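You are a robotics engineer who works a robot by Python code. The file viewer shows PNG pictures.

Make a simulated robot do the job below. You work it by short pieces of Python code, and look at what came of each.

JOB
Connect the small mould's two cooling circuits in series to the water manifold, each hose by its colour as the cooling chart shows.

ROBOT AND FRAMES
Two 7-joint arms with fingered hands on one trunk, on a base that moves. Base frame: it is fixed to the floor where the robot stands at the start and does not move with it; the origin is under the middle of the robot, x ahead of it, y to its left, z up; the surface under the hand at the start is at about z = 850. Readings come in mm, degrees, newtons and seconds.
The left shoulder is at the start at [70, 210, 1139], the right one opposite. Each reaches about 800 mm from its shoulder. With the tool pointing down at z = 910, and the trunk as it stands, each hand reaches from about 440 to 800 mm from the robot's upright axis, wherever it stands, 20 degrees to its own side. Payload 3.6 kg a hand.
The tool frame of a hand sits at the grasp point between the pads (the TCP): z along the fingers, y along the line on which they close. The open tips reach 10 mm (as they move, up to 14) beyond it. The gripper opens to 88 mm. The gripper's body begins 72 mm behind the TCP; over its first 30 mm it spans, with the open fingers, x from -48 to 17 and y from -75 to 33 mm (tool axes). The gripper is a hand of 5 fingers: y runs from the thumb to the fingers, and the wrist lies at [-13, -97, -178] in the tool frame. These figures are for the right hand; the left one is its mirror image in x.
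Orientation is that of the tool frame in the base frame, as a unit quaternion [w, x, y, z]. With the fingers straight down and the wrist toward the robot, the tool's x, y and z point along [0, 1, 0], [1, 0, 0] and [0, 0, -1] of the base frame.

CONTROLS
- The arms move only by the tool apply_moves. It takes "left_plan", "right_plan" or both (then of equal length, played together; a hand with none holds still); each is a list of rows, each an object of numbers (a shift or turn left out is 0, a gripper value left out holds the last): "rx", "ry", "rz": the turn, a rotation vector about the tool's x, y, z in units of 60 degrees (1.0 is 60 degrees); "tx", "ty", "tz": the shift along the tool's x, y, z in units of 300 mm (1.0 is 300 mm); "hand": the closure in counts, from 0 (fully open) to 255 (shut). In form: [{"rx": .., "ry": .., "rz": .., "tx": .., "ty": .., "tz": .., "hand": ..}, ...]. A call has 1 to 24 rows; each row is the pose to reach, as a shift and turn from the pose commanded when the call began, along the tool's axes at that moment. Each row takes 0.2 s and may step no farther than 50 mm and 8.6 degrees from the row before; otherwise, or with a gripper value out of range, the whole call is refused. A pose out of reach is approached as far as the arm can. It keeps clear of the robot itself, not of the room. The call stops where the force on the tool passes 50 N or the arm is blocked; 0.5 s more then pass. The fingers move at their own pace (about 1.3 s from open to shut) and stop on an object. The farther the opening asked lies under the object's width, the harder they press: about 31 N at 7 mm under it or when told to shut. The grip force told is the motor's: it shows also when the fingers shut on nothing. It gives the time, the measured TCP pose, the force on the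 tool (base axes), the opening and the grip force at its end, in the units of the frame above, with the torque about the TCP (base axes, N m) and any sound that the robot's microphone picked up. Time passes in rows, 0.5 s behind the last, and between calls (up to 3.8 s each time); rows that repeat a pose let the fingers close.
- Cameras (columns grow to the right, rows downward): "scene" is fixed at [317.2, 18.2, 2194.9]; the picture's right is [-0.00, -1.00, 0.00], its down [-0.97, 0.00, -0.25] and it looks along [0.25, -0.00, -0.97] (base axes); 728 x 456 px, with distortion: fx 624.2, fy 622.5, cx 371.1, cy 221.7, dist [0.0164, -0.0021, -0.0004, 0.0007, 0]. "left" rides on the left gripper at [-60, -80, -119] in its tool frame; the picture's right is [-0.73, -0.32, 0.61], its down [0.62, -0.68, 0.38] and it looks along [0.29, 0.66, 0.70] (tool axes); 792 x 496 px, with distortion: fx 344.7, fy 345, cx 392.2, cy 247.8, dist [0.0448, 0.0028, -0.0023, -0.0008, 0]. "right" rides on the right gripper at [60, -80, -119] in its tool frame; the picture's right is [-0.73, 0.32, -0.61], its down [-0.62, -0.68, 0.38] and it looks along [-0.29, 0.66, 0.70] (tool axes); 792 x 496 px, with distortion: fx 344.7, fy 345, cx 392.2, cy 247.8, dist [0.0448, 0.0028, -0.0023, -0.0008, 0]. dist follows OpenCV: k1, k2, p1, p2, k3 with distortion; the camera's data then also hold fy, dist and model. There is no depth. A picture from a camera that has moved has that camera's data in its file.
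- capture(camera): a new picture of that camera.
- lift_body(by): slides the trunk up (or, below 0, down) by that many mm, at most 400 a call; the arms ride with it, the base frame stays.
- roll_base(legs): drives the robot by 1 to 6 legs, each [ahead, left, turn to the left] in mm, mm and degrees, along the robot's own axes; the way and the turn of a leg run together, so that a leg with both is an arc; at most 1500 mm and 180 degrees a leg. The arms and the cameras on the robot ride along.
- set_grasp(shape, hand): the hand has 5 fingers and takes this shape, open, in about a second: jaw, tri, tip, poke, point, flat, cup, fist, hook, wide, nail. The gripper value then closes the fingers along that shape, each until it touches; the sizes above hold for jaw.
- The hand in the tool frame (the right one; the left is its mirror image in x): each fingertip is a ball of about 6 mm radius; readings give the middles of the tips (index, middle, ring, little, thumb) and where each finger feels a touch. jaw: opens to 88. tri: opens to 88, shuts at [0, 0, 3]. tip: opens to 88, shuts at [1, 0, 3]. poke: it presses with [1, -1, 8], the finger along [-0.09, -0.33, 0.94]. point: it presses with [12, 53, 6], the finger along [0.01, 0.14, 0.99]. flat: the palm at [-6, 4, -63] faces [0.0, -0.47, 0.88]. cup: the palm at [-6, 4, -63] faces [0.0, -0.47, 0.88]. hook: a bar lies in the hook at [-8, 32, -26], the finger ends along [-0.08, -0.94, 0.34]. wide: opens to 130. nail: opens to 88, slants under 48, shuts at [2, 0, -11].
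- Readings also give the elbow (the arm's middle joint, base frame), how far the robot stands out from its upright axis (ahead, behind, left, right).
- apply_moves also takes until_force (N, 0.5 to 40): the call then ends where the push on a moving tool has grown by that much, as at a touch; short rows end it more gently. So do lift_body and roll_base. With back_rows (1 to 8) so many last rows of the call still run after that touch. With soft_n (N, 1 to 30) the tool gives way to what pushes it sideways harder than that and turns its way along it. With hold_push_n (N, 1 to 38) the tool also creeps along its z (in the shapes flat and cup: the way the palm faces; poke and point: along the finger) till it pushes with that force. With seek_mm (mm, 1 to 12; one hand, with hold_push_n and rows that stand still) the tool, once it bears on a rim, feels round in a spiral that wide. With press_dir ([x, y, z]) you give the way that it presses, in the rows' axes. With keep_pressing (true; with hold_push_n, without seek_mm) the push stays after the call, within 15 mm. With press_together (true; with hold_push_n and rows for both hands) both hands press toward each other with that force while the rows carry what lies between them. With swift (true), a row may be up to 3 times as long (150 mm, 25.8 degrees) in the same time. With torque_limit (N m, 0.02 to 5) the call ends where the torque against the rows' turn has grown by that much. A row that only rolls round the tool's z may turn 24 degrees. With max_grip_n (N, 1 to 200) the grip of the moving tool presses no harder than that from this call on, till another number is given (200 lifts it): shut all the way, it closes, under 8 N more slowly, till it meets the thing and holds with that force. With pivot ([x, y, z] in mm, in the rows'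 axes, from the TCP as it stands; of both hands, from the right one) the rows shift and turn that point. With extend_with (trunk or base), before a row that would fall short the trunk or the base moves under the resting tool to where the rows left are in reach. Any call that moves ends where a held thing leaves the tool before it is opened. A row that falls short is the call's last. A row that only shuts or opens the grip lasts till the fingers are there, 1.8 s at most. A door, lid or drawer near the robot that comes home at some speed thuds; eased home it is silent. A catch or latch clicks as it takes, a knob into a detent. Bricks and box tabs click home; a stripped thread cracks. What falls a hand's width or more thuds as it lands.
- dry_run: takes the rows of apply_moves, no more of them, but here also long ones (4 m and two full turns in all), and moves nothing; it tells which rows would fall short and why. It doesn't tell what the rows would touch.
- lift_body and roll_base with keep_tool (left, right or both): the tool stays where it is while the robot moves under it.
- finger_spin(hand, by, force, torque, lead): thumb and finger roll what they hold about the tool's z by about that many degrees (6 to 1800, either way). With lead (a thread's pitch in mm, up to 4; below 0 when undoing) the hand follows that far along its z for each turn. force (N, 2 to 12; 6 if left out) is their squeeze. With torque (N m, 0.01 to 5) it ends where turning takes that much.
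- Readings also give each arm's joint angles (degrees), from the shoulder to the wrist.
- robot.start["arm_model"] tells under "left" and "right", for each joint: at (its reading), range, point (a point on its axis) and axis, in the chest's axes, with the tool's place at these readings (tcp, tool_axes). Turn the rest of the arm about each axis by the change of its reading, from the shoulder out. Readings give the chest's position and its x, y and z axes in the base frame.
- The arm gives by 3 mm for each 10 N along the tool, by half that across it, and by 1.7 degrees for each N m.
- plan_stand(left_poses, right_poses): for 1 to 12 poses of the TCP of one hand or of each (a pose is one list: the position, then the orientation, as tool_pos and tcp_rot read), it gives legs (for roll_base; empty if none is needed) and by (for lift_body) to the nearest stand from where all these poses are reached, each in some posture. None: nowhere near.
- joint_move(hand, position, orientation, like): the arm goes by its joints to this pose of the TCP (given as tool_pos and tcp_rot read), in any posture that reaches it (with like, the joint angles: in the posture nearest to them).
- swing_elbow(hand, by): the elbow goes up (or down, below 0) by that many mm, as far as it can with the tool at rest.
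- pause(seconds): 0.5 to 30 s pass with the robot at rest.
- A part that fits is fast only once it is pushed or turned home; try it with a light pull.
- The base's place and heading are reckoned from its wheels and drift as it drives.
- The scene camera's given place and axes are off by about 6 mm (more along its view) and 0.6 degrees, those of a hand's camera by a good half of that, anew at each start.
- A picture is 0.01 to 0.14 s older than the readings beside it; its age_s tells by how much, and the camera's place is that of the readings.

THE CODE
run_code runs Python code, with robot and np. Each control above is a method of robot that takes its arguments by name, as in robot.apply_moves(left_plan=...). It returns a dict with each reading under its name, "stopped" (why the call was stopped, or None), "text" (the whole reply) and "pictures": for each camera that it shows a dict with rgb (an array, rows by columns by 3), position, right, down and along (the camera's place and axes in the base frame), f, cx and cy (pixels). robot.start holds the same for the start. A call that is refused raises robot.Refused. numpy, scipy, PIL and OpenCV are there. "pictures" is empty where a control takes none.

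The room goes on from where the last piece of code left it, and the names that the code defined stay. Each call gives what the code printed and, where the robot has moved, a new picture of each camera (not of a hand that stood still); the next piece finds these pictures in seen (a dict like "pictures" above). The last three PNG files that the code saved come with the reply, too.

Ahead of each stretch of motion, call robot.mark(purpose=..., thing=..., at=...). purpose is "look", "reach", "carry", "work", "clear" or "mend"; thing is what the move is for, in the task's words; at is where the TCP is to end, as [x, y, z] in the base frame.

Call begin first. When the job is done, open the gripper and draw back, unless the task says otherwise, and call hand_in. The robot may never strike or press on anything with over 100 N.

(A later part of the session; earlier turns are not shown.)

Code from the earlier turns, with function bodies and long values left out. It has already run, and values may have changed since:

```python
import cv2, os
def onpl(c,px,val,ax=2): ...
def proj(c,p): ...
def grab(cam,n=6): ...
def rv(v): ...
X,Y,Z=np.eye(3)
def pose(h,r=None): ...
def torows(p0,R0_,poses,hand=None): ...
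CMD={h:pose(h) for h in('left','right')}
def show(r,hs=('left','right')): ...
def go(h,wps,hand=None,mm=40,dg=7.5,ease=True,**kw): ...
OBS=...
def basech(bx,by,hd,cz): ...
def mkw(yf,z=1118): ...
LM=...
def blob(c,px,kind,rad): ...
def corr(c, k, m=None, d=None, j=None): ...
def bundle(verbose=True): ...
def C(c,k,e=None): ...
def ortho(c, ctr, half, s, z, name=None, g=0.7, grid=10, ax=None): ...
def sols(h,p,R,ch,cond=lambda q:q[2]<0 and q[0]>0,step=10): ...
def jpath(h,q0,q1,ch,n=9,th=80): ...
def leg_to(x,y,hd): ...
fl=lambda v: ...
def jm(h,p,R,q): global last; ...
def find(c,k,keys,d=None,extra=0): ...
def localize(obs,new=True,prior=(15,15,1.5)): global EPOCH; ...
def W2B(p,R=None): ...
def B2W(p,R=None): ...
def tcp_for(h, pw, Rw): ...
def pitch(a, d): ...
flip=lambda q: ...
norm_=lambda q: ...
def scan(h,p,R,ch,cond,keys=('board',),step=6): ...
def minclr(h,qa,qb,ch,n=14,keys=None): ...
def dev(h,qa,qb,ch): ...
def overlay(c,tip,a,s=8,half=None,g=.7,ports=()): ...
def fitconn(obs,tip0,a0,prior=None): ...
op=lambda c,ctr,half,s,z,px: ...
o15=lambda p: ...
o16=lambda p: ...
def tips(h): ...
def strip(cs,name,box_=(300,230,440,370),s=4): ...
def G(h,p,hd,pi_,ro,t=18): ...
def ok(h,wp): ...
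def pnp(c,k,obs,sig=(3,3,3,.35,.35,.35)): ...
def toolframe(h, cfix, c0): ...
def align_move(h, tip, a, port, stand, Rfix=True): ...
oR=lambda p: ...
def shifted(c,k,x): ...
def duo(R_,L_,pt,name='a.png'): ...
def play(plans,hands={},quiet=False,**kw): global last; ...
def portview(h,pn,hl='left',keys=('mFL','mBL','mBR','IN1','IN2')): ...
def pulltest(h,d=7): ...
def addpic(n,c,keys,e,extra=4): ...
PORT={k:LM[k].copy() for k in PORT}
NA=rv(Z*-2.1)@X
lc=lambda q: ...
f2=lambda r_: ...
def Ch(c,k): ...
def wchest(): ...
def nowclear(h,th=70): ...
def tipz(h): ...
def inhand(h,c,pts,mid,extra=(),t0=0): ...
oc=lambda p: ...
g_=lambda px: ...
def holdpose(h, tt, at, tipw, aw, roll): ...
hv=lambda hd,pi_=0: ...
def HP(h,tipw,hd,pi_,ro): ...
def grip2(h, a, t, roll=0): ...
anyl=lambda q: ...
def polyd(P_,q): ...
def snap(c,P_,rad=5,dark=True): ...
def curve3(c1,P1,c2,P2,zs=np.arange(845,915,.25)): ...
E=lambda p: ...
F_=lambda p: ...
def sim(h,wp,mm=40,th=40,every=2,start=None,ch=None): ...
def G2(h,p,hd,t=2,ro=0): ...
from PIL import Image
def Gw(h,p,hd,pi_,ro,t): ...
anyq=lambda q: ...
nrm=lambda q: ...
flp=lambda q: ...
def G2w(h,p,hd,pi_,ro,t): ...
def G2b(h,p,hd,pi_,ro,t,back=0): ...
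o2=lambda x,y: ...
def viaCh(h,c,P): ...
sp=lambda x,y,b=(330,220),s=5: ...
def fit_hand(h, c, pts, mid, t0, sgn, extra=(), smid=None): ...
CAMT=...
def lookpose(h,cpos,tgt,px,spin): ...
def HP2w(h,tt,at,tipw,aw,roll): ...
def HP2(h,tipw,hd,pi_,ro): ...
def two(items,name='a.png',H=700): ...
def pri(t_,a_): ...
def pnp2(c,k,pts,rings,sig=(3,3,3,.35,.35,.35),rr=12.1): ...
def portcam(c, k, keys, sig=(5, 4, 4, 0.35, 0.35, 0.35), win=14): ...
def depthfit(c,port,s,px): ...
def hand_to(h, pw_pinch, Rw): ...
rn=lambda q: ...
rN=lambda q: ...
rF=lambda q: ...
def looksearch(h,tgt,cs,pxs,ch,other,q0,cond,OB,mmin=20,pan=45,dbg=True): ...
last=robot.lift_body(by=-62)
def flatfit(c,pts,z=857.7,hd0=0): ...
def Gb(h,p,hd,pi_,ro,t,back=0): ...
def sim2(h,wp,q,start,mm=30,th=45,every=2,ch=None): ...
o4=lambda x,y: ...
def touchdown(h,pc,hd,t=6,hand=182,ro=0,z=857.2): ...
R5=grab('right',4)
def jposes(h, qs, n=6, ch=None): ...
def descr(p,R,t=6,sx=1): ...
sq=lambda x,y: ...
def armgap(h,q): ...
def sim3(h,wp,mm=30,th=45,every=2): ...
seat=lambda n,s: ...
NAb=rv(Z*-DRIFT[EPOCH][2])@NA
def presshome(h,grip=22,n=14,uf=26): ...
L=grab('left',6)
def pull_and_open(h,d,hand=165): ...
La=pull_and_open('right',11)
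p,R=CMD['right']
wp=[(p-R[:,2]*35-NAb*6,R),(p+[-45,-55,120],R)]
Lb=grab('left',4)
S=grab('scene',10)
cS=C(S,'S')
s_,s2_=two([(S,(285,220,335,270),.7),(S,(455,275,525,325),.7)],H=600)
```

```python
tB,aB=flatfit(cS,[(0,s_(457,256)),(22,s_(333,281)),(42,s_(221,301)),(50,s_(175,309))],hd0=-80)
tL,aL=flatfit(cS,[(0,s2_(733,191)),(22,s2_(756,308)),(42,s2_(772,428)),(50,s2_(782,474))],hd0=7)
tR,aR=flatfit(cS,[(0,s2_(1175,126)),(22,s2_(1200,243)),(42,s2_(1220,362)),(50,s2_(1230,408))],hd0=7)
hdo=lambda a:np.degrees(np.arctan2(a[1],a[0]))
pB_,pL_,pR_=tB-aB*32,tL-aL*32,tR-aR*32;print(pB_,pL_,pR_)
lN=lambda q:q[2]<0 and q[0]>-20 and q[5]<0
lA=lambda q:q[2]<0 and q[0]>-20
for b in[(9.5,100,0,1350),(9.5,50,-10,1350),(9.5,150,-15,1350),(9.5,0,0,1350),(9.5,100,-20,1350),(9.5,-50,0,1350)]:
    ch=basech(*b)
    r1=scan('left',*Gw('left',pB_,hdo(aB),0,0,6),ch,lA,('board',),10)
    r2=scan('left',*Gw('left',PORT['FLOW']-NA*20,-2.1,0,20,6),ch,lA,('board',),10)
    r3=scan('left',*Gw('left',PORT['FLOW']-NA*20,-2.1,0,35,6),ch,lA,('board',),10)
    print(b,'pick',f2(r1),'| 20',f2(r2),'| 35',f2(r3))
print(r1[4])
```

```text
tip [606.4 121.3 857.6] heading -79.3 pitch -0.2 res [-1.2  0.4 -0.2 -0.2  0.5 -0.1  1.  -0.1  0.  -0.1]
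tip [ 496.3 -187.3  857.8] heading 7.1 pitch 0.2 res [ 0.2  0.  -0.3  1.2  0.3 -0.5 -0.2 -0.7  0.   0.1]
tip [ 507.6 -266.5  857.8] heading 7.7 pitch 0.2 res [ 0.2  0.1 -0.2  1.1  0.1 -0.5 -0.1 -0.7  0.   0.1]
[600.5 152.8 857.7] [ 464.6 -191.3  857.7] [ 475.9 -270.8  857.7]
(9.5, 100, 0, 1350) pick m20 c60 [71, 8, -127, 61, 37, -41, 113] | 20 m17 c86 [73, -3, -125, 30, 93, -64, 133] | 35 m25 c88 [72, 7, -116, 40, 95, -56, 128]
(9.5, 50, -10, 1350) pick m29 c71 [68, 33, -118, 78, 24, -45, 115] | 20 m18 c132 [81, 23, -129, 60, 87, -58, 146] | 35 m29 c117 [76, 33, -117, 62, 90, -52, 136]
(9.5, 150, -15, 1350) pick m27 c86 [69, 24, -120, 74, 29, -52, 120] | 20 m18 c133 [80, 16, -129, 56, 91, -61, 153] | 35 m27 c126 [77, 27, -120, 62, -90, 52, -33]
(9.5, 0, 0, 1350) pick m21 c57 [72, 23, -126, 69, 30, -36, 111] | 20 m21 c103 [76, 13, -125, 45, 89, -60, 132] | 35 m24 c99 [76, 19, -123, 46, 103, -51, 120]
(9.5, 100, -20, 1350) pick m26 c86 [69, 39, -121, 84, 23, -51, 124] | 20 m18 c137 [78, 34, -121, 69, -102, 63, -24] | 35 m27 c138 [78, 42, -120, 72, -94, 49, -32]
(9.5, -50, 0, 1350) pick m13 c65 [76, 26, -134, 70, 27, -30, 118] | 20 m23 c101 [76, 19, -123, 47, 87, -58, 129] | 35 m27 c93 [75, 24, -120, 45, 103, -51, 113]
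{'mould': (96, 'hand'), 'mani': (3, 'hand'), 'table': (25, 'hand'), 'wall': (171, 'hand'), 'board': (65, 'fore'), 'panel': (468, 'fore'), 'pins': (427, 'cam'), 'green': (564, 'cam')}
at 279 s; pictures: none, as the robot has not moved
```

```python
rA=lambda q:q[2]<0 and q[0]>-20
for b in[(9.5,100,-20,1350),(9.5,100,-10,1350),(9.5,50,-10,1350),(9.5,150,0,1350),(9.5,200,10,1350),(9.5,0,-10,1350),(9.5,-100,-10,1350),(9.5,-100,-25,1350),(9.5,-200,-10,1350),(9.5,-200,-25,1350)]:
    ch=basech(*b);print(b)
    print('   L pickL',f2(scan('left',*Gw('left',pL_,7,0,0,6),ch,lA,('board',),10)),' | R pickL',f2(scan('right',*Gw('right',pL_,7,0,0,6),ch,rA,('board',),10)),' | R pickR',f2(scan('right',*Gw('right',pR_,7.7,0,0,6),ch,rA,('board',),10)))
    print('   L OUT2',f2(scan('left',*Gw('left',PORT['OUT2']-NA*20,-2,0,25,6),ch,lA,('board',),10)),' | R OUT2',f2(scan('right',*Gw('right',PORT['OUT2']-NA*20,-2,0,42,6),ch,rA,('board',),10)),' | R RET',f2(scan('right',*Gw('right',PORT['RET']-NA*20,-2,0,35,6),ch,rA,('board',),10)),' | L RET',f2(scan('left',*Gw('left',PORT['RET']-NA*20,-2,0,30,6),ch,lA,('board',),10)))
```

```text
(9.5, 100, -20, 1350)
   L pickL ---  | R pickL m11 c255 [76, 6, -136, 70, 59, -68, 154]  | R pickR m16 c335 [74, 15, -131, 65, 54, -64, 144]
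   L OUT2 m25 c124 [72, 56, -112, 72, 76, -56, 137]  | R OUT2 ---  | R RET ---  | L RET m25 c136 [78, 28, -121, 65, -94, 56, -24]
(9.5, 100, -10, 1350)
   L pickL ---  | R pickL m10 c255 [77, 18, -137, 81, -124, 70, -18]  | R pickR m15 c335 [75, 29, -132, 77, 50, -65, 152]
   L OUT2 m23 c106 [73, 40, -112, 61, 79, -58, 132]  | R OUT2 ---  | R RET ---  | L RET m22 c110 [75, 11, -119, 49, 90, -59, 145]
(9.5, 50, -10, 1350)
   L pickL ---  | R pickL m9 c255 [78, 11, -138, 79, -119, 72, -14]  | R pickR m13 c335 [76, 22, -134, 78, 54, -68, 157]
   L OUT2 m27 c113 [76, 43, -120, 58, 87, -52, 125]  | R OUT2 ---  | R RET ---  | L RET m24 c118 [76, 19, -119, 57, 88, -57, 145]
(9.5, 150, 0, 1350)
   L pickL ---  | R pickL m11 c255 [77, 39, -136, 89, -132, 69, -16]  | R pickR m18 c335 [72, 49, -127, 83, 43, -63, 151]
   L OUT2 m24 c96 [76, 14, -123, 43, 93, -57, 127]  | R OUT2 ---  | R RET m24 c188 [72, 1, -118, 36, 97, -57, 134]  | L RET ---
(9.5, 200, 10, 1350)
   L pickL ---  | R pickL m15 c255 [71, 61, -130, 94, -140, 66, -18]  | R pickR m22 c300 [57, 69, -110, 84, 37, -59, 146]
   L OUT2 ---  | R OUT2 ---  | R RET m29 c188 [76, 28, -118, 61, -90, 52, -36]  | L RET ---
(9.5, 0, -10, 1350)
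   L pickL ---  | R pickL m8 c255 [77, 3, -139, 76, -114, 73, -12]  | R pickR m11 c335 [77, 15, -136, 78, -122, 70, -19]
   L OUT2 m28 c101 [72, 47, -114, 54, 87, -53, 116]  | R OUT2 ---  | R RET ---  | L RET m25 c121 [77, 27, -119, 61, 86, -56, 143]
(9.5, -100, -10, 1350)
   L pickL ---  | R pickL m6 c255 [74, -13, -140, 64, -104, 75, -13]  | R pickR m8 c335 [76, -1, -138, 72, -112, 73, -14]
   L OUT2 m28 c90 [69, 46, -119, 32, 107, -49, 90]  | R OUT2 ---  | R RET ---  | L RET m27 c116 [75, 40, -115, 64, 84, -54, 133]
(9.5, -100, -25, 1350)
   L pickL m1 c224 [74, -3, -138, 58, -80, 80, 8]  | R pickL ---  | R pickR m6 c335 [68, -16, -131, 52, 62, -75, 149]
   L OUT2 m37 c116 [61, 72, -109, 50, 101, -44, 97]  | R OUT2 ---  | R RET ---  | L RET m30 c140 [72, 64, -114, 79, 78, -51, 141]
(9.5, -200, -10, 1350)
   L pickL m4 c263 [76, -6, -141, 64, -85, 77, 4]  | R pickL ---  | R pickR m5 c335 [72, -17, -140, 57, 77, -76, 163]
   L OUT2 ---  | R OUT2 ---  | R RET ---  | L RET m29 c116 [75, 47, -118, 59, 92, -50, 118]
(9.5, -200, -25, 1350)
   L pickL m3 c274 [76, 15, -135, 81, 86, -78, -164]  | R pickL ---  | R pickR ---
   L OUT2 ---  | R OUT2 ---  | R RET ---  | L RET m34 c135 [69, 72, -113, 72, 86, -46, 123]
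at 279 s; pictures: none, as the robot has not moved
```

```python
c=Ch(R5,'R')  # picture at 25 mm opening
im=np.ascontiguousarray(cv2.resize((255*(R5['rgb'][140:420,320:620]/255.)**.55).astype(np.uint8),None,fx=3.5,fy=3.5,interpolation=cv2.INTER_CUBIC))
ct=dict(c);ct['position']=CAMT['right'][0].copy()
# camera in tool frame, from the current picture
Rn=grab('right',1);cn=Ch(Rn,'R');pw,Rw=B2W(*pose('right'));ct=dict(cn);ct['position']=Rw.T@(cn['position']-pw)
for k in('right','down','along'): ct[k]=Rw.T@cn[k]
for y in range(-60,61,10):
    for z in range(-70,11,10):
        px=(proj(ct,np.array([0. if y<0 else 7.,y,z]))-[320,140]+.5)*3.5
        if 0<px[0]<1050 and 0<px[1]<980:
            cv2.circle(im,tuple(int(v) for v in px),2,(0,255,255) if y<0 else (255,255,0),-1)
            if z%20==0 and y%20==0: cv2.putText(im,f'{y},{z}',(int(px[0])+3,int(px[1])-3),0,.42,(255,80,80),1)
Image.fromarray(im).save('a.png')
ortho(C(S,'S'),np.array([470,-190]),80,5,893,'b.png');ortho(C(S,'S'),np.array([470,-190]),80,5,857.7,'c.png')
```

```text
at 279 s; pictures: a.png, b.png, c.png
```

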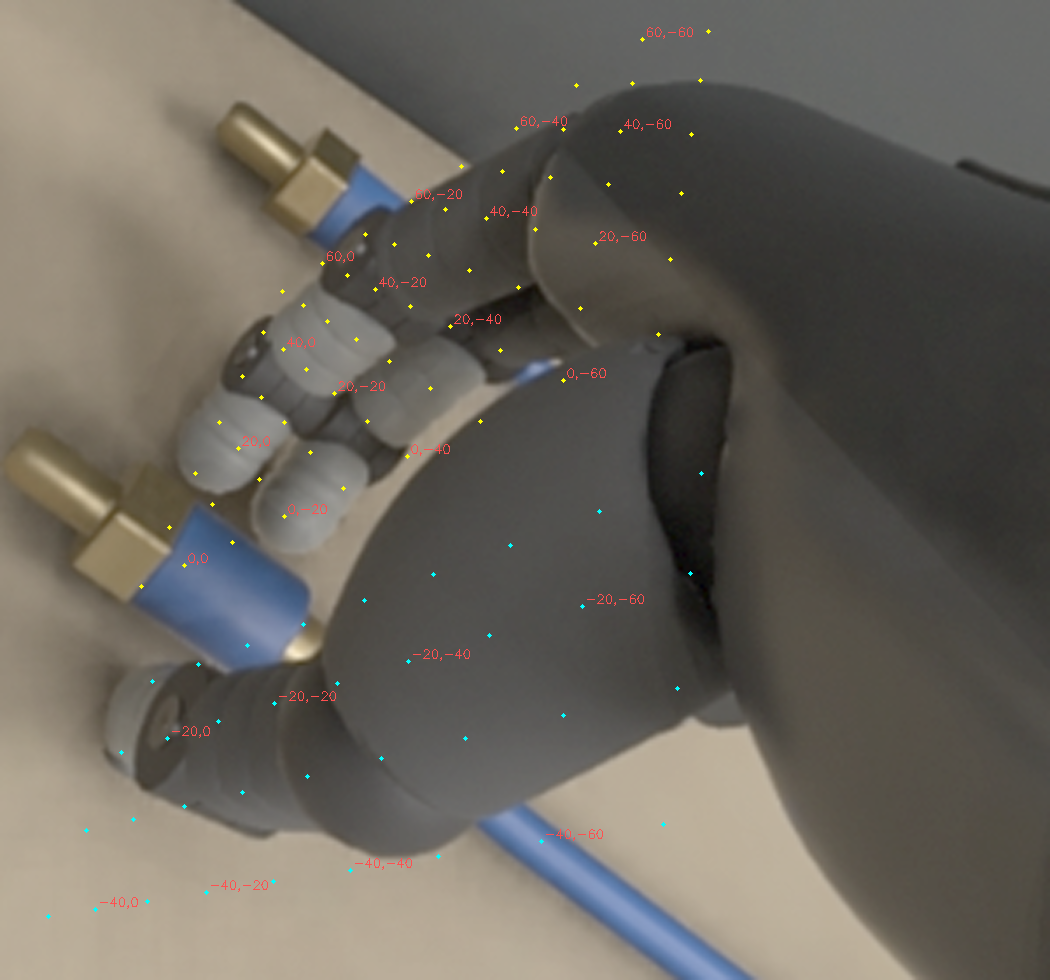

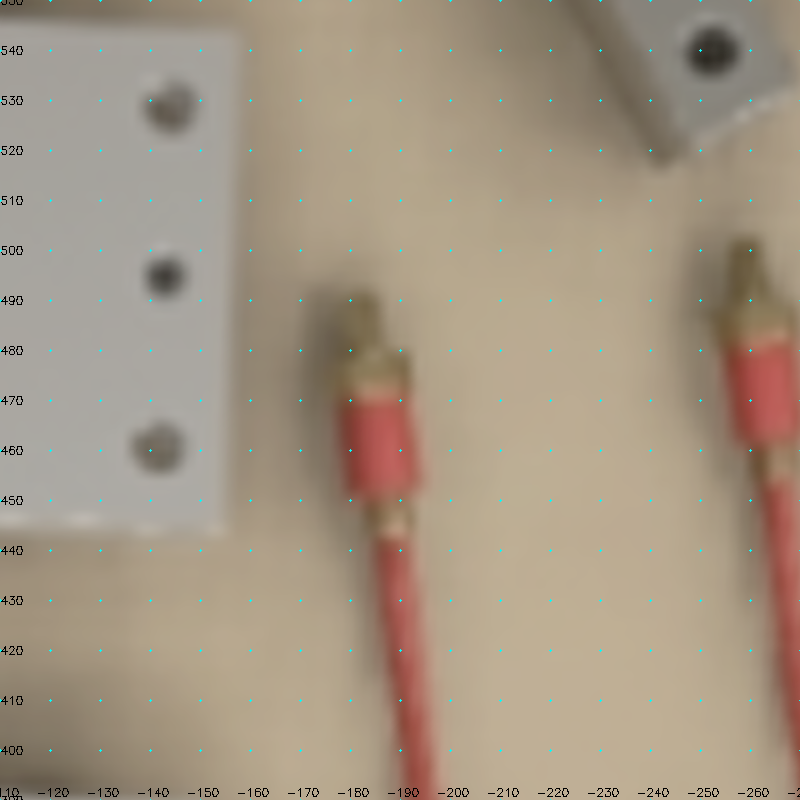

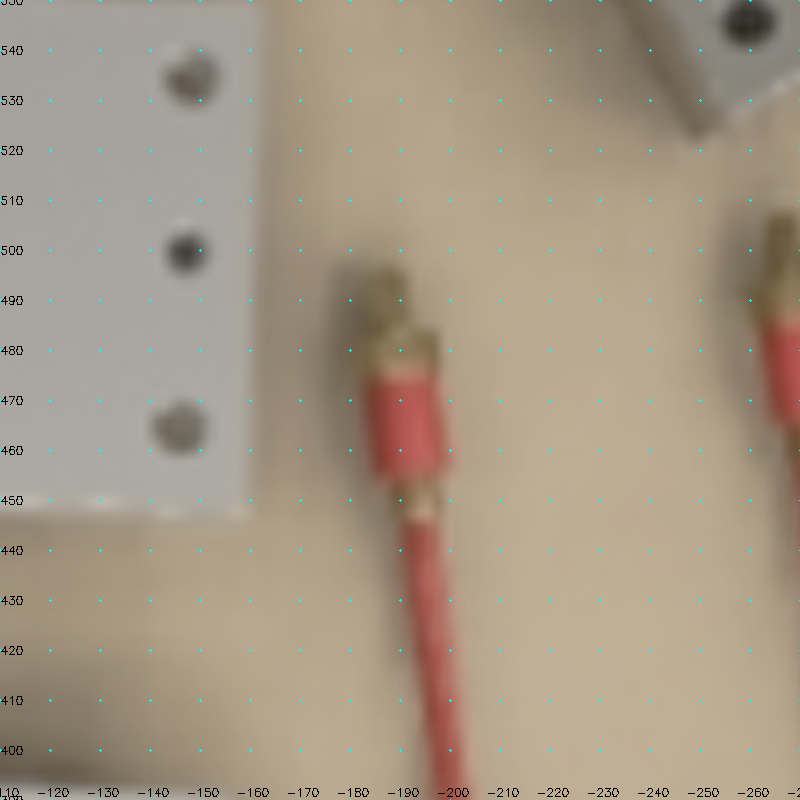

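```python
OBS['plate1']=(np.array([496,-85,871.5]),np.array([50,72,21.5]),rv(Z*-2))
hovL=Gb('right',pL_,7,0,0,6,80);gpL=Gb('right',pL_,7,0,0,6)
wp=[Gb('right',(560,250,1060),5,0,25,6),Gb('right',(490,-120,1020),7,0,5,6),hovL]
carL=[Gb('right',pL_+[0,-3,70],7,5,0,6),Gb('right',(520,-60,1060),25,15,10,6),Gb('right',(520,200,1100),35,18,20,6),Gb('right',(530,430,1080),25,12,35,6),Gb('right',(580,345,980),5,3,40,6),Gb('right',PORT['OUT2']-NA*65,-2,0,40,6),Gb('right',PORT['OUT2']-NA*20,-2,0,40,6)]
sim3('right',wp+[gpL]+carL,mm=40,every=3,th=40);print(ok('right',wp+[gpL]+carL))
```

```text
[ 578.  479. 1025.] [  89.   38. -111.   89.  -95.   64.   -3.] 0 {} (123, 'hand', 'hand')
[ 569.  364. 1044.] [  95.   55. -116.  105.  -99.   72.   -8.] 0 {} (218, 'hand', 'hand')
[ 559.  248. 1061.] [ 103.   72. -122.  115. -104.   80.  -17.] 0 {} (305, 'upper', 'upper')
[ 545.  171. 1053.] [ 124.   82. -146.  119. -110.   80.  -24.] 2 {} (305, 'upper', 'upper')
[ 538.  133. 1049.] [ 124.   90. -146.  118. -115.   80.  -30.] 19 {} (305, 'upper', 'upper')
[ 517.   17. 1036.] [  45.  105.  -78.  119. -120.   71.  -37.] 0 {} (305, 'upper', 'upper')
[ 496.  -98. 1024.] [  41.  113.  -88.  112. -126.   57.  -42.] 0 {} (305, 'upper', 'upper')
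[ 464. -177.  948.] [  38.  105. -104.   98. -141.   43.  -28.] 0 {} (305, 'upper', 'upper')
[ 469. -184.  887.] [  35.   94. -110.   87. -148.   37.  -15.] 0 {'plate1': (24, 'hand')} (305, 'upper', 'upper')
[ 489. -135.  981.] [  37.  111. -100.  107. -151.   38.  -22.] 0 {} (305, 'upper', 'upper')
[ 522.  -55. 1060.] [  35.  121.  -86.  119. -142.   33.  -35.] 0 {} (305, 'upper', 'upper')
[ 523.   61. 1080.] [  36.  118.  -74.  131. -137.   45.  -36.] 0 {} (305, 'upper', 'upper')
[ 522.  177. 1097.] [  38.  105.  -62.  138. -131.   62.  -36.] 0 {} (305, 'upper', 'upper')
[ 525.  294. 1094.] [  64.   80.  -78.  133. -126.   80.  -30.] 0 {} (291, 'hand', 'hand')
[ 529.  411. 1084.] [  78.   58.  -91.  120. -119.   80.  -18.] 0 {} (181, 'hand', 'hand')
[ 562.  383. 1016.] [  71.   59.  -91.  108. -116.   71.  -15.] 0 {} (195, 'hand', 'hand')
[585. 347. 913.] [  61.   55.  -93.   90. -113.   59.  -14.] 0 {} (230, 'wrist', 'hand')
right hand would fall short: row 2, 3, 4, 5, 6, 7 (row 2: joint 3, 6 at its end (1 is at the shoulder); short by 288.0 mm and 15.0 degrees; another posture of the arm reaches the last pose; with extend_with the robot looks for a place from which the rows are in reach)
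right fingertips at the last pose, as now bent (base frame): [[641.0, 329.0, 885.0], [626.0, 329.0, 883.0], [608.0, 320.0, 938.0], [597.0, 319.0, 942.0], [635.0, 362.0, 913.0]]
False
at 279 s; pictures: scene
```

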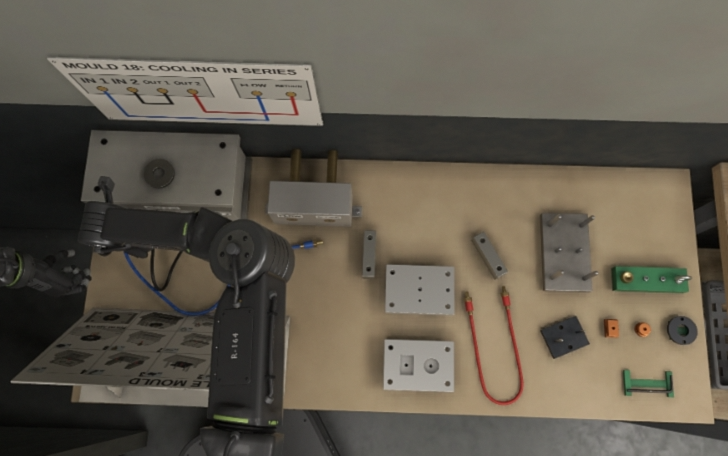

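```python
ch=wchest();q0=np.array(last['right_joint angles'])
r=scan('right',*B2W(*hovL),ch,lambda q:q[5]>0 and q[4]<0 and q[2]<0,('board',),3);print(f2(r))
r_g=scan('right',*B2W(*gpL),ch,lambda q:q[5]>0 and q[4]<0 and q[2]<0,('board',),3);print(f2(r_g))
for q in sols('right',*B2W(*hovL),ch,lambda q:q[5]>0 and q[4]<0 and q[2]<0,10): print('  ',q.round(0))
qh=r[3];jpath('right',q0,qh,ch,9,70)
```

```text
m22 c210 [49, 105, -114, 96, -142, 44, -30]
m19 c198 [16, 89, -92, 81, -145, 36, -17]
   [ 115.  130. -138.   96. -152.   65.  -70.]
   [ 122.  136. -137.   96. -156.   69.  -77.]
   [ 129.  141. -134.   96. -160.   71.  -85.]
   [ -60.  117.  -43.   96. -162.   24.   30.]
   [ -48.  112.  -47.   96. -153.   27.   14.]
   [ -31.  108.  -56.   96. -148.   30.   -0.]
   [  -7.  104.  -72.   96. -144.   35.  -12.]
   [  23.  103.  -95.   96. -143.   39.  -22.]
   [  52.  105. -116.   96. -142.   44.  -31.]
   [  72.  109. -128.   96. -143.   49.  -39.]
   [  87.  114. -135.   96. -144.   53.  -47.]
   [  98.  120. -138.   96. -147.   57.  -55.]
   [ 107.  125. -139.   96. -149.   61.  -62.]
   [ 582.  486. 1023.] [ 478.  180. 1327.] {}
   [606. 412. 982.] [ 472.  132. 1308.] {'mould': (46, 'hand')}
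   [617. 329. 946.] [ 457.   85. 1295.] {'mould': (27, 'hand'), 'mani': (54, 'hand')}
   [615. 241. 916.] [ 436.   40. 1289.] {'mould': (53, 'hand'), 'mani': (30, 'hand'), 'table': (60, 'hand')}
   [601. 149. 895.] [ 409.   -1. 1290.] {'mani': (38, 'hand'), 'table': (43, 'hand')}
   [577.  57. 886.] [ 378.  -37. 1300.] {'mani': (60, 'hand'), 'table': (38, 'hand'), 'plate1': (17, 'hand')}
   [543. -32. 891.] [ 345.  -67. 1318.] {'table': (46, 'hand'), 'plate1': (3, 'hand')}
   [ 502. -117.  908.] [ 311.  -88. 1343.] {'table': (68, 'hand'), 'plate1': (25, 'hand')}
   [ 456. -195.  940.] [ 277. -102. 1375.] {}
at 279 s; pictures: none, as the robot has not moved
```

```python
def okq(h,wp): 
    t=robot.dry_run(**{h+'_plan':torows(*CMD[h],wp)})['text'];return 'every row' in t,t.split('\n')[0][:170]
wp=[Gb('right',(590,260,1030),10,5,42,6),Gb('right',(550,20,1010),15,5,25,6),Gb('right',(485,-150,975),8,0,6,6),hovL]
carL=[Gb('right',pL_+[0,-3,70],7,5,0,6),Gb('right',(520,-60,1050),25,15,15,6),Gb('right',(535,200,1090),30,18,35,6),Gb('right',(540,420,1075),25,12,42,6),Gb('right',(580,345,980),5,3,42,6),Gb('right',PORT['OUT2']-NA*65,-2,0,42,6),Gb('right',PORT['OUT2']-NA*20,-2,0,42,6)]
sim3('right',wp+[gpL]+carL,mm=40,every=3,th=40);print(okq('right',wp+[gpL]+carL))
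```

```text
[ 580.  479. 1023.] [  88.   39. -111.   90.  -96.   62.   -4.] 0 {} (125, 'hand', 'hand')
[ 586.  359. 1027.] [  91.   60. -115.  103. -101.   59.  -16.] 0 {} (230, 'hand', 'hand')
[ 586.  240. 1029.] [  93.   80. -117.  109. -104.   59.  -34.] 0 {} (305, 'upper', 'upper')
[ 568.  121. 1019.] [  92.   96. -117.  111. -111.   62.  -48.] 0 {} (305, 'upper', 'upper')
[ 544.    5. 1007.] [  89.  108. -117.  109. -118.   61.  -59.] 0 {} (305, 'upper', 'upper')
[ 503. -105.  985.] [  85.  114. -120.  104. -130.   60.  -58.] 0 {} (305, 'upper', 'upper')
[ 462. -184.  923.] [  88.  110. -140.   93. -145.   50.  -43.] 0 {} (305, 'upper', 'upper')
[ 469. -185.  918.] [  73.  105. -135.   92. -149.   43.  -27.] 0 {} (305, 'upper', 'upper')
[ 500. -110. 1000.] [  68.  118. -113.  109. -140.   42.  -49.] 0 {} (305, 'upper', 'upper')
[ 525.  -14. 1058.] [  66.  120.  -99.  119. -125.   42.  -62.] 0 {} (305, 'upper', 'upper')
[ 532.  104. 1076.] [  68.  112.  -93.  127. -119.   51.  -57.] 0 {} (305, 'upper', 'upper')
[ 537.  223. 1090.] [  71.   97.  -89.  129. -115.   57.  -47.] 0 {} (305, 'upper', 'upper')
[ 539.  342. 1082.] [  73.   75.  -88.  124. -116.   68.  -30.] 0 {} (252, 'hand', 'hand')
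[ 551.  408. 1050.] [  71.   60.  -88.  112. -115.   70.  -21.] 0 {} (184, 'hand', 'hand')
[582. 350. 954.] [  63.   59.  -90.   97. -113.   61.  -16.] 0 {} (226, 'hand', 'hand')
[631. 344. 900.] [  59.   51.  -90.   76. -106.   56.  -25.] 0 {'mould': (9, 'hand'), 'mani': (32, 'hand')} (248, 'wrist', 'hand')
(True, 'every row is in reach')
at 279 s; pictures: scene
```

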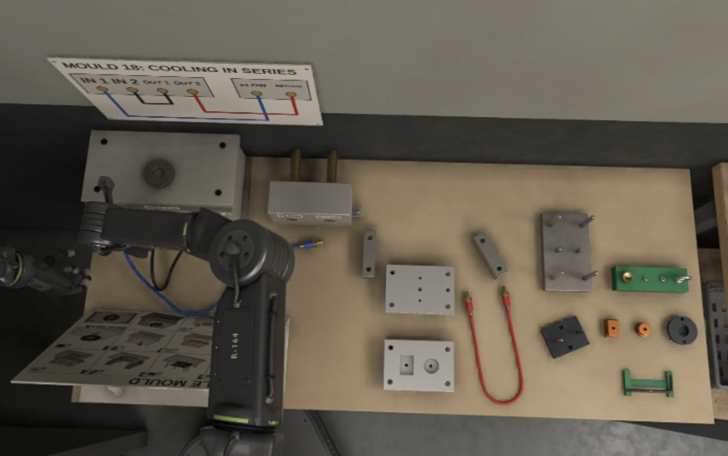

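```python
robot.mark(purpose='reach',thing='red hose, left coupling',at=fl(gpL[0]))
go('right',wp,hand=186,mm=40,quiet=True);show(last,['right']);tips('right')
R3=grab('right',6)
Image.fromarray(overlay(Ch(R3,'R'),tL,aL,half=70)).save('a.png')
```

```text
t 283.8 stopped: None base [4.6, 343.9, 29.8] chest [7.1, 339.2, 1348.6]
  right [464.4, -184.1, 943.3] F [-0.3, -0.6, 0.1] T [0.01, -0.02, 0.0] w 22.8 g 0.0 q [81.5, 112.5, -132.2, 96.4, -143.7, 51.3, -44.7] el [227.8, -106.8, 1343.3]
  | right joints allow a turn about the tool's z of: [110.0, -100.0]
  tips [7.1, 18.1, 4.1] [-8.0, 18.2, 3.5] [0.1, -18.6, 3.2] touch None w 22.8 g 0.0
at 284 s; pictures: scene, right, a.png
```

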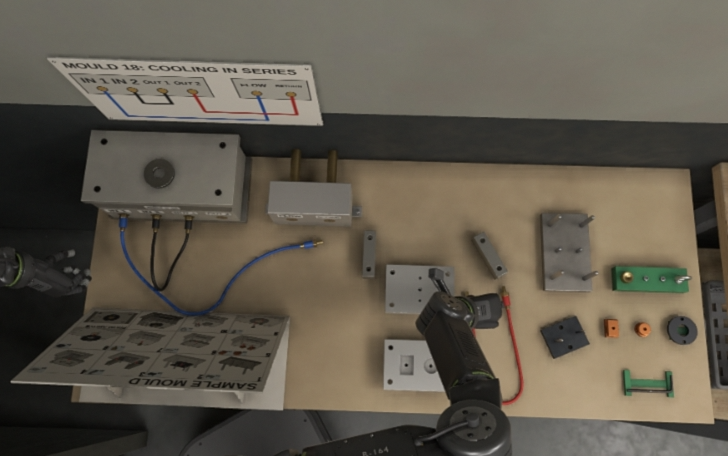

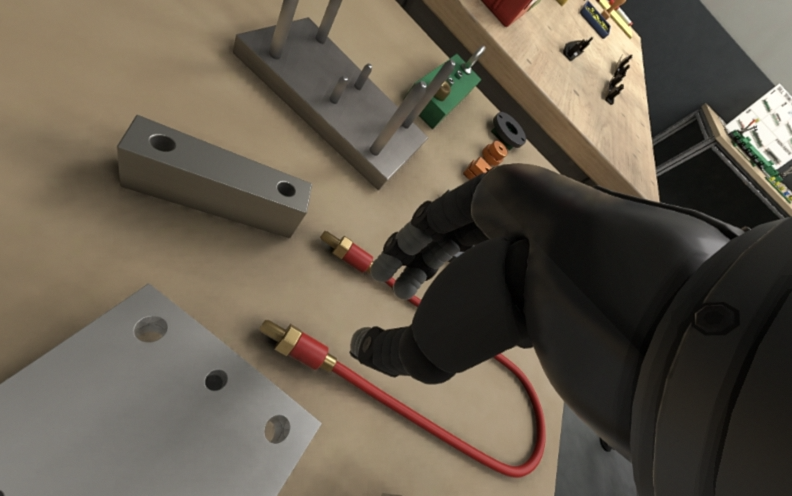

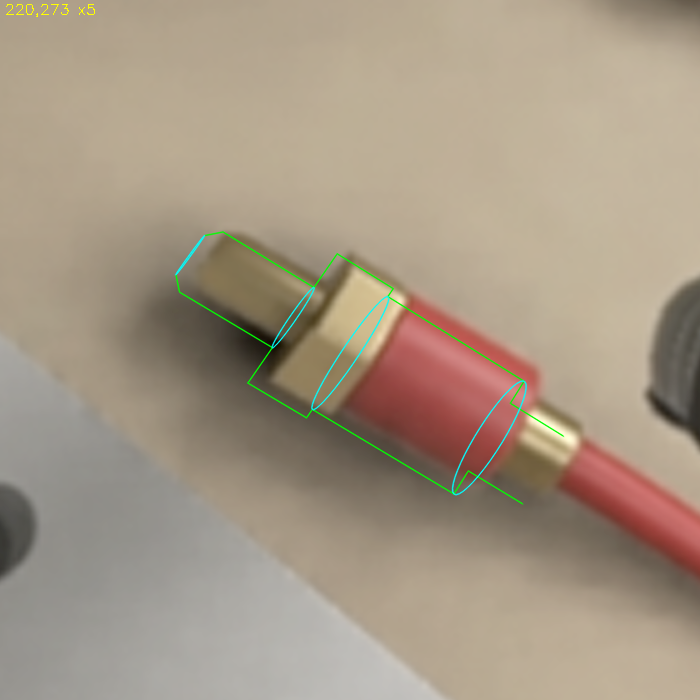

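```python
o5=lambda x,y:np.array([220+x/5,273+y/5]);c=Ch(R3,'R')
tip,a=flatfit(c,[(0,o5(209,252)),(14,o5(312,316)),(22,o5(372,352)),(42,o5(508,430)),(50,o5(566,464))],hd0=7)
pc=tip-a*32;print(pc)
for z in(893,888,883): 
    e1,e2=onpl(c,(149,283.5),z),onpl(c,(321.5,423.5),z);h1,h2=onpl(c,(150.5,328),z),onpl(c,(277,429),z);print(z,e1,e2,'hole spacing',np.linalg.norm(h1-h2).round(1),h1,h2)
print(LM['p2'],LM['p4'],np.linalg.norm(LM['p2']-LM['p4']))
```

```text
tip [ 494.6 -188.7  857.7] heading 7.7 pitch -0.7 res [ 0.5  1.4  0.5 -0.4 -0.8 -1.5  0.8  0.7 -1.2 -0.2  0.5 -0.4]
[ 462.9 -193.   858.1]
893 [ 542.  -159.5  893. ] [ 442.6 -156.8  893. ] hole spacing 68.3 [ 527.1 -146.4  893. ] [ 458.8 -144.3  893. ]
888 [ 543.4 -160.9  888. ] [ 441.1 -158.1  888. ] hole spacing 70.3 [ 528.1 -147.5  888. ] [ 457.8 -145.3  888. ]
883 [ 544.8 -162.4  883. ] [ 439.6 -159.5  883. ] hole spacing 72.3 [ 529.  -148.5  883. ] [ 456.8 -146.3  883. ]
[ 528.6 -144.6  890.1] [ 460.2 -142.7  891.5] 68.50962234316027
at 284 s; pictures: none, as the robot has not moved
```

```python
def touchdown(h,pc,hd,t=6,hand=186,ro=0,z=857.2,guard=4,step=1.0):
    g=Gb(h,[pc[0],pc[1],z],hd,0,ro,t);g1=(g[0]+Z*guard,g[1])
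    go(h,[g1],hand=hand,mm=14,quiet=True);tipz(h)
    ds=[guard-x for x in np.arange(guard-2,4,-2)]+[guard-4+k for k in range(0,10)];ds=[d for d in ds if d>0]
    play({h:[(g1[0]-Z*d,g[1]) for d in ds]},quiet=True,until_force=1.6);print(last['stopped']);tipz(h);tips(h);print('cmd',CMD[h][0],'is',pose(h)[0])
pcs=pc+np.cross(a,Z)*1.5;print(pcs)
touchdown('right',pcs,7.5,ro=1,guard=14)
R5=grab('right',4);strip([R5],'a.png',(280,230,460,410),4)
```

```text
[ 463.1 -194.5  858.1]
  tip heights [872.6 871.5 873.2] F [0.2, 1.1, -0.2]
stopped in row 13 (right hand): the force on the tool changed by as much as was asked; the commanded pose now lies on the row's line, as far along as the tool got
  tip heights [857.2 856.4 857.7] F [-0.5, -0.3, 1.7]
  tips [7.1, 18.1, 4.1] [-7.2, 17.8, 3.3] [0.1, -18.6, 3.2] touch [None, [-10.0, 15.9, 9.7], None, None, None] w 22.9 g 0.1
cmd [ 470.5 -187.1  860.7] is [ 470.5 -187.1  860.7]
at 289 s; pictures: scene, right, a.png
```

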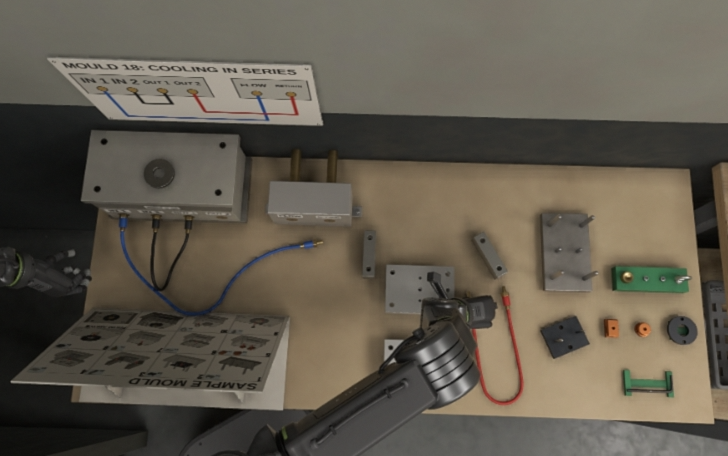

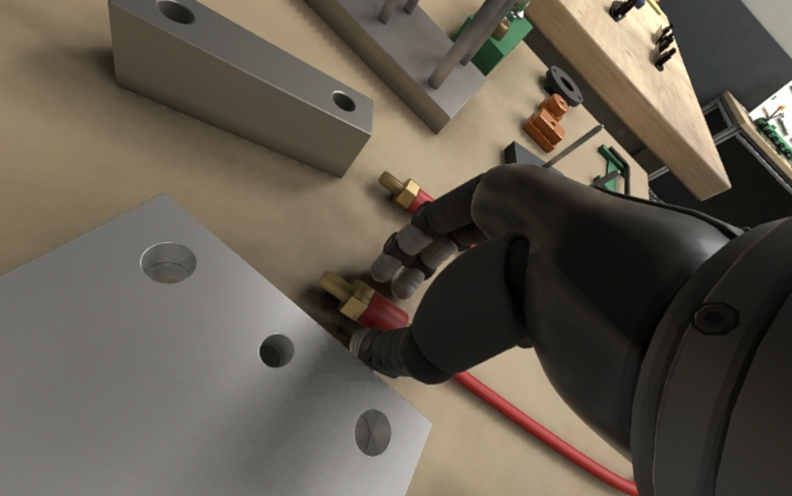

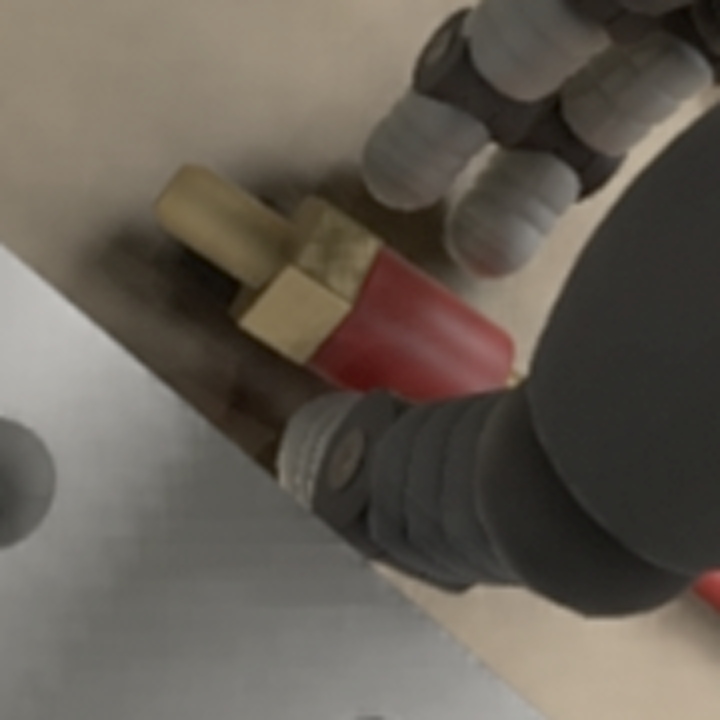

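```python
p,R=CMD['right'];p=p+Z*.2
play({'right':[(p,R)]*4},{'right':255},quiet=True,max_grip_n=12);tips('right');tipz('right')
Ra=grab('right',2)
robot.mark(purpose='carry',thing='red hose, left coupling to OUT 2',at=fl(carL[-2][0]))
if last['right_width']>10:
    go('right',[(p+[0,-2,15],R)],mm=4,quiet=True);tips('right');show(last,['right'])
Rb=grab('right',3);strip([Ra,Rb],'a.png',(300,230,440,370),5)
```

```text
tips [7.5, 11.0, 3.8] [-6.8, 11.0, 3.6] [0.2, -12.4, 2.4] touch [[7.5, 7.8, 3.4], [-6.9, 7.1, 1.8], None, None, [0.1, -9.3, 3.2]] w 11.5 g 12.2
  tip heights [857.4 856.  858.3] F [0.2, 0.3, 0.1]
  tips [7.5, 11.0, 3.8] [-6.8, 11.0, 3.6] [0.2, -12.4, 2.4] touch [[6.4, 6.9, 2.6], [-6.8, 7.3, 1.9], None, None, [0.0, -8.6, 2.9]] w 11.5 g 12.1
t 291.7 stopped: None base [4.6, 343.9, 29.8] chest [7.6, 339.9, 1346.9]
  right [471.0, -189.5, 876.7] F [0.4, 0.6, -0.3] T [-0.02, -0.02, -0.01] w 11.5 g 12.1 q [69.9, 93.2, -142.6, 83.3, -144.4, 36.5, -21.2] el [317.5, -79.0, 1323.6]
  | right_touch: [[6.4, 6.9, 2.6], [-6.8, 7.3, 1.9], -, -, [0.0, -8.6, 2.9]]
  | right joints allow a turn about the tool's z of: [90.0, -10.0]
at 292 s; pictures: scene, right, a.png
```

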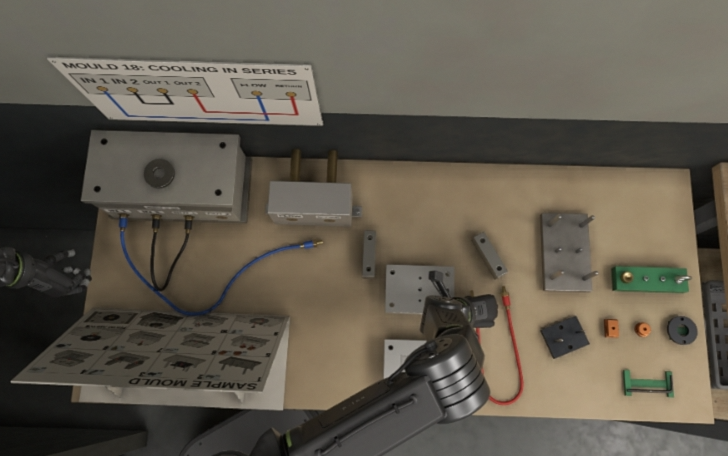

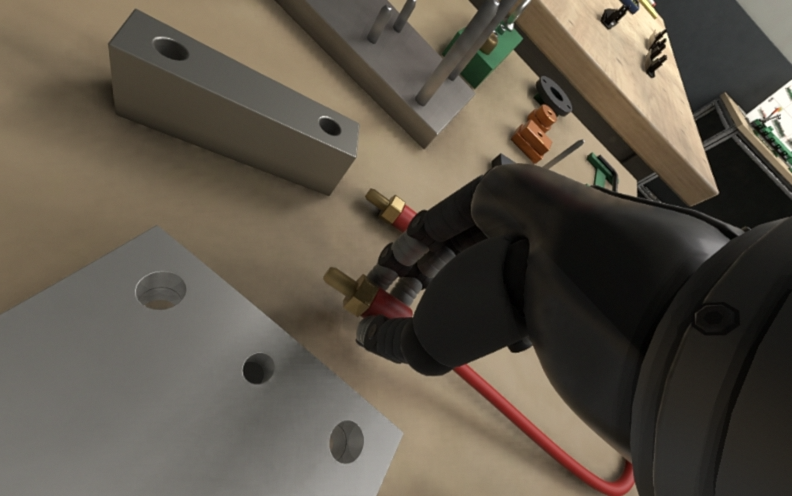

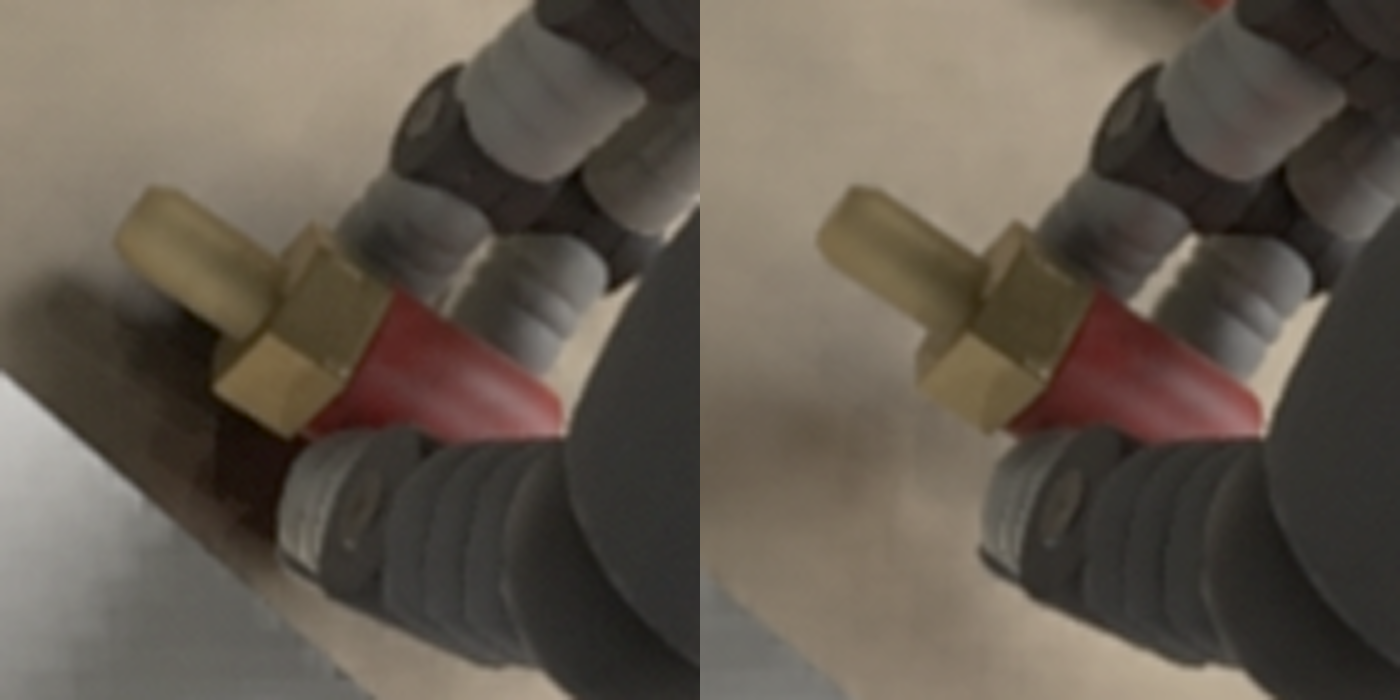

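```python
carL=[Gb('right',pL_+[8,-5,70],7,5,2,6),Gb('right',(545,-110,1070),22,18,12,6),Gb('right',(585,90,1130),38,25,25,6),Gb('right',(585,300,1120),40,20,35,6),Gb('right',(570,430,1080),28,12,42,6),Gb('right',(580,345,980),5,3,42,6),Gb('right',PORT['OUT2']-NA*65,-2,0,42,6),Gb('right',PORT['OUT2']-NA*20,-2,0,42,6)]
sim3('right',carL,mm=40,every=3,th=40);o_=okq('right',carL);print(o_)
if o_[0]:
    go('right',carL[:3],mm=24,dg=6,quiet=True);show(last,['right']);tips('right')
    Rc_=grab('right',2);strip([Rb,Rc_],'a.png',(300,230,440,370),5)
```

```text
[ 473. -189.  895.] [  71.   99. -138.   87. -144.   38.  -27.] 0 {'plate1': (34, 'hand')} (305, 'upper', 'upper')
[ 509. -149.  995.] [  67.  116. -114.  102. -139.   40.  -48.] 0 {} (305, 'upper', 'upper')
[ 552.  -85. 1077.] [  64.  122.  -97.  109. -122.   37.  -67.] 0 {} (305, 'upper', 'upper')
[ 574.   25. 1110.] [  65.  118.  -88.  116. -111.   41.  -74.] 0 {} (305, 'upper', 'upper')
[ 588.  138. 1130.] [  67.  107.  -81.  120. -108.   48.  -72.] 0 {} (305, 'upper', 'upper')
[ 587.  255. 1124.] [  69.   89.  -78.  120. -110.   60.  -60.] 0 {} (305, 'upper', 'upper')
[ 579.  369. 1102.] [  70.   69.  -78.  114. -113.   70.  -44.] 0 {} (244, 'hand', 'hand')
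[ 573.  410. 1047.] [  66.   58.  -80.  106. -114.   72.  -28.] 0 {} (189, 'hand', 'hand')
[582. 350. 952.] [  57.   59.  -83.   97. -115.   64.  -17.] 0 {} (226, 'hand', 'hand')
[631. 344. 900.] [  55.   50.  -82.   76. -110.   59.  -26.] 0 {'mould': (9, 'hand'), 'mani': (32, 'hand')} (248, 'wrist', 'hand')
(True, 'every row is in reach')
t 296.1 stopped: None base [4.6, 343.9, 29.8] chest [8.9, 341.0, 1346.5]
  right [586.7, 98.5, 1130.6] F [-0.4, 0.4, 0.8] T [0.01, -0.01, 0.02] w 11.4 g 12.2 q [57.4, 113.0, -76.7, 118.7, -104.7, 40.4, -75.6] el [251.6, -100.9, 1403.7]
  | right_touch: [[6.8, 6.8, 3.5], [-7.1, 7.3, 2.3], -, -, [0.6, -8.4, 3.1]]
  | right joints allow a turn about the tool's z of: [50.0, -30.0]
  tips [6.5, 10.1, 2.7] [-6.8, 11.0, 3.6] [-1.3, -12.8, 2.7] touch [[6.8, 6.8, 3.5], [-7.1, 7.3, 2.3], None, None, [0.6, -8.4, 3.1]] w 11.4 g 12.2
at 296 s; pictures: scene, right, a.png
```

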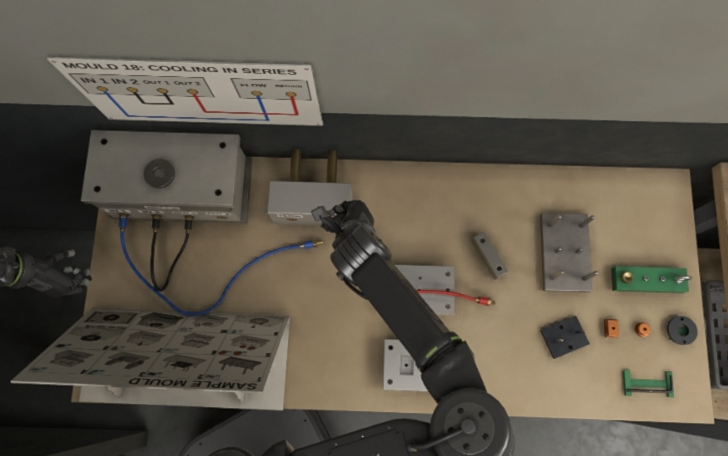

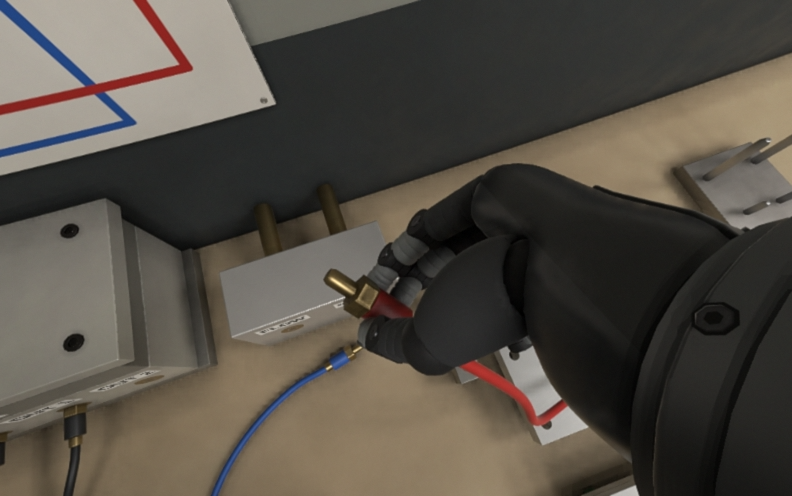

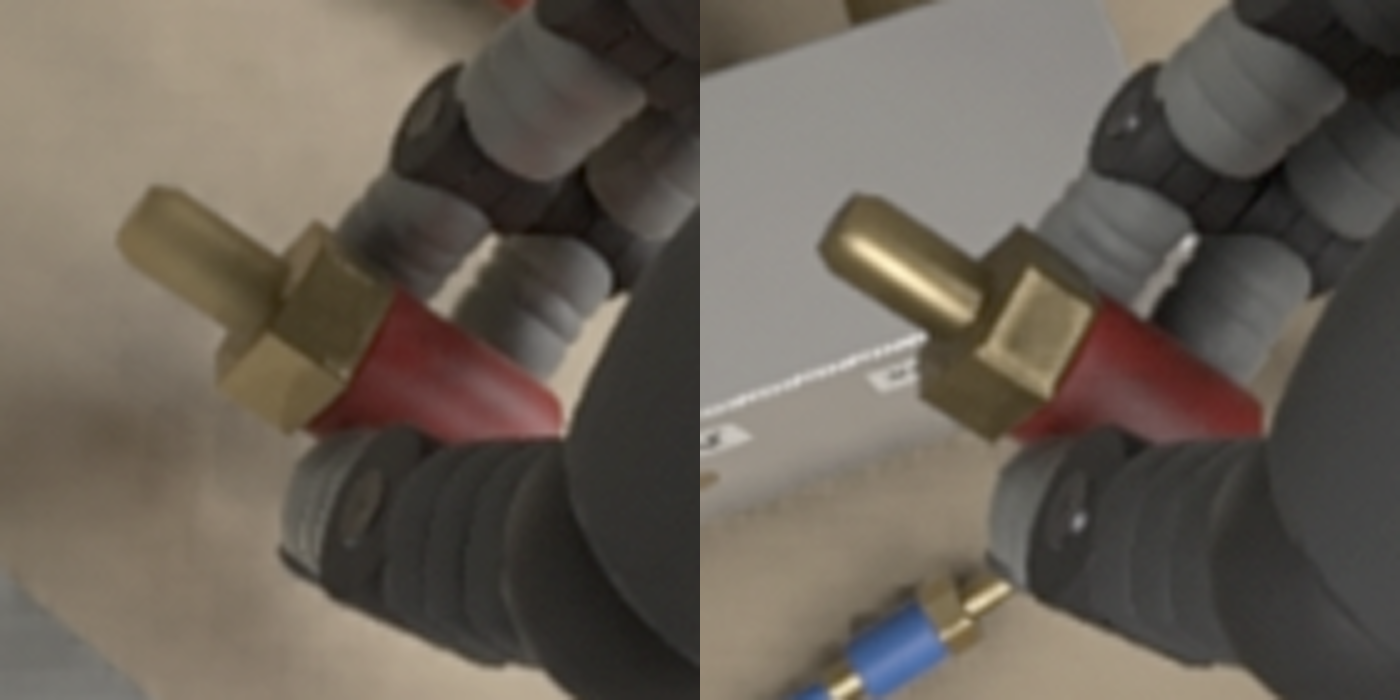

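```python
go('right',carL[3:4],mm=16,dg=6,quiet=True);show(last,['right']);tips('right')
Rd=grab('right',2);strip([Rc_,Rd],'a.png',(300,230,440,370),5)
```

```text
t 299.6 stopped: None base [4.6, 343.9, 29.8] chest [8.9, 340.5, 1350.4]
  right [586.1, 308.8, 1119.8] F [0.2, 0.1, 0.3] T [0.02, -0.02, 0.01] w 11.0 g 12.2 q [60.7, 80.0, -67.6, 118.3, -112.0, 65.8, -55.6] el [382.2, -25.7, 1321.1]
  | right_touch: [[7.4, 7.2, 2.8], [-7.1, 7.6, 1.8], -, -, [0.1, -9.1, 2.6]]
  | right joints allow a turn about the tool's z of: [90.0, -60.0]
  tips [8.6, 10.4, 3.2] [-6.8, 11.0, 3.6] [0.1, -13.0, 1.8] touch [[7.4, 7.2, 2.8], [-7.1, 7.6, 1.8], None, None, [0.1, -9.1, 2.6]] w 11.0 g 12.2
at 300 s; pictures: scene, right, a.png
```

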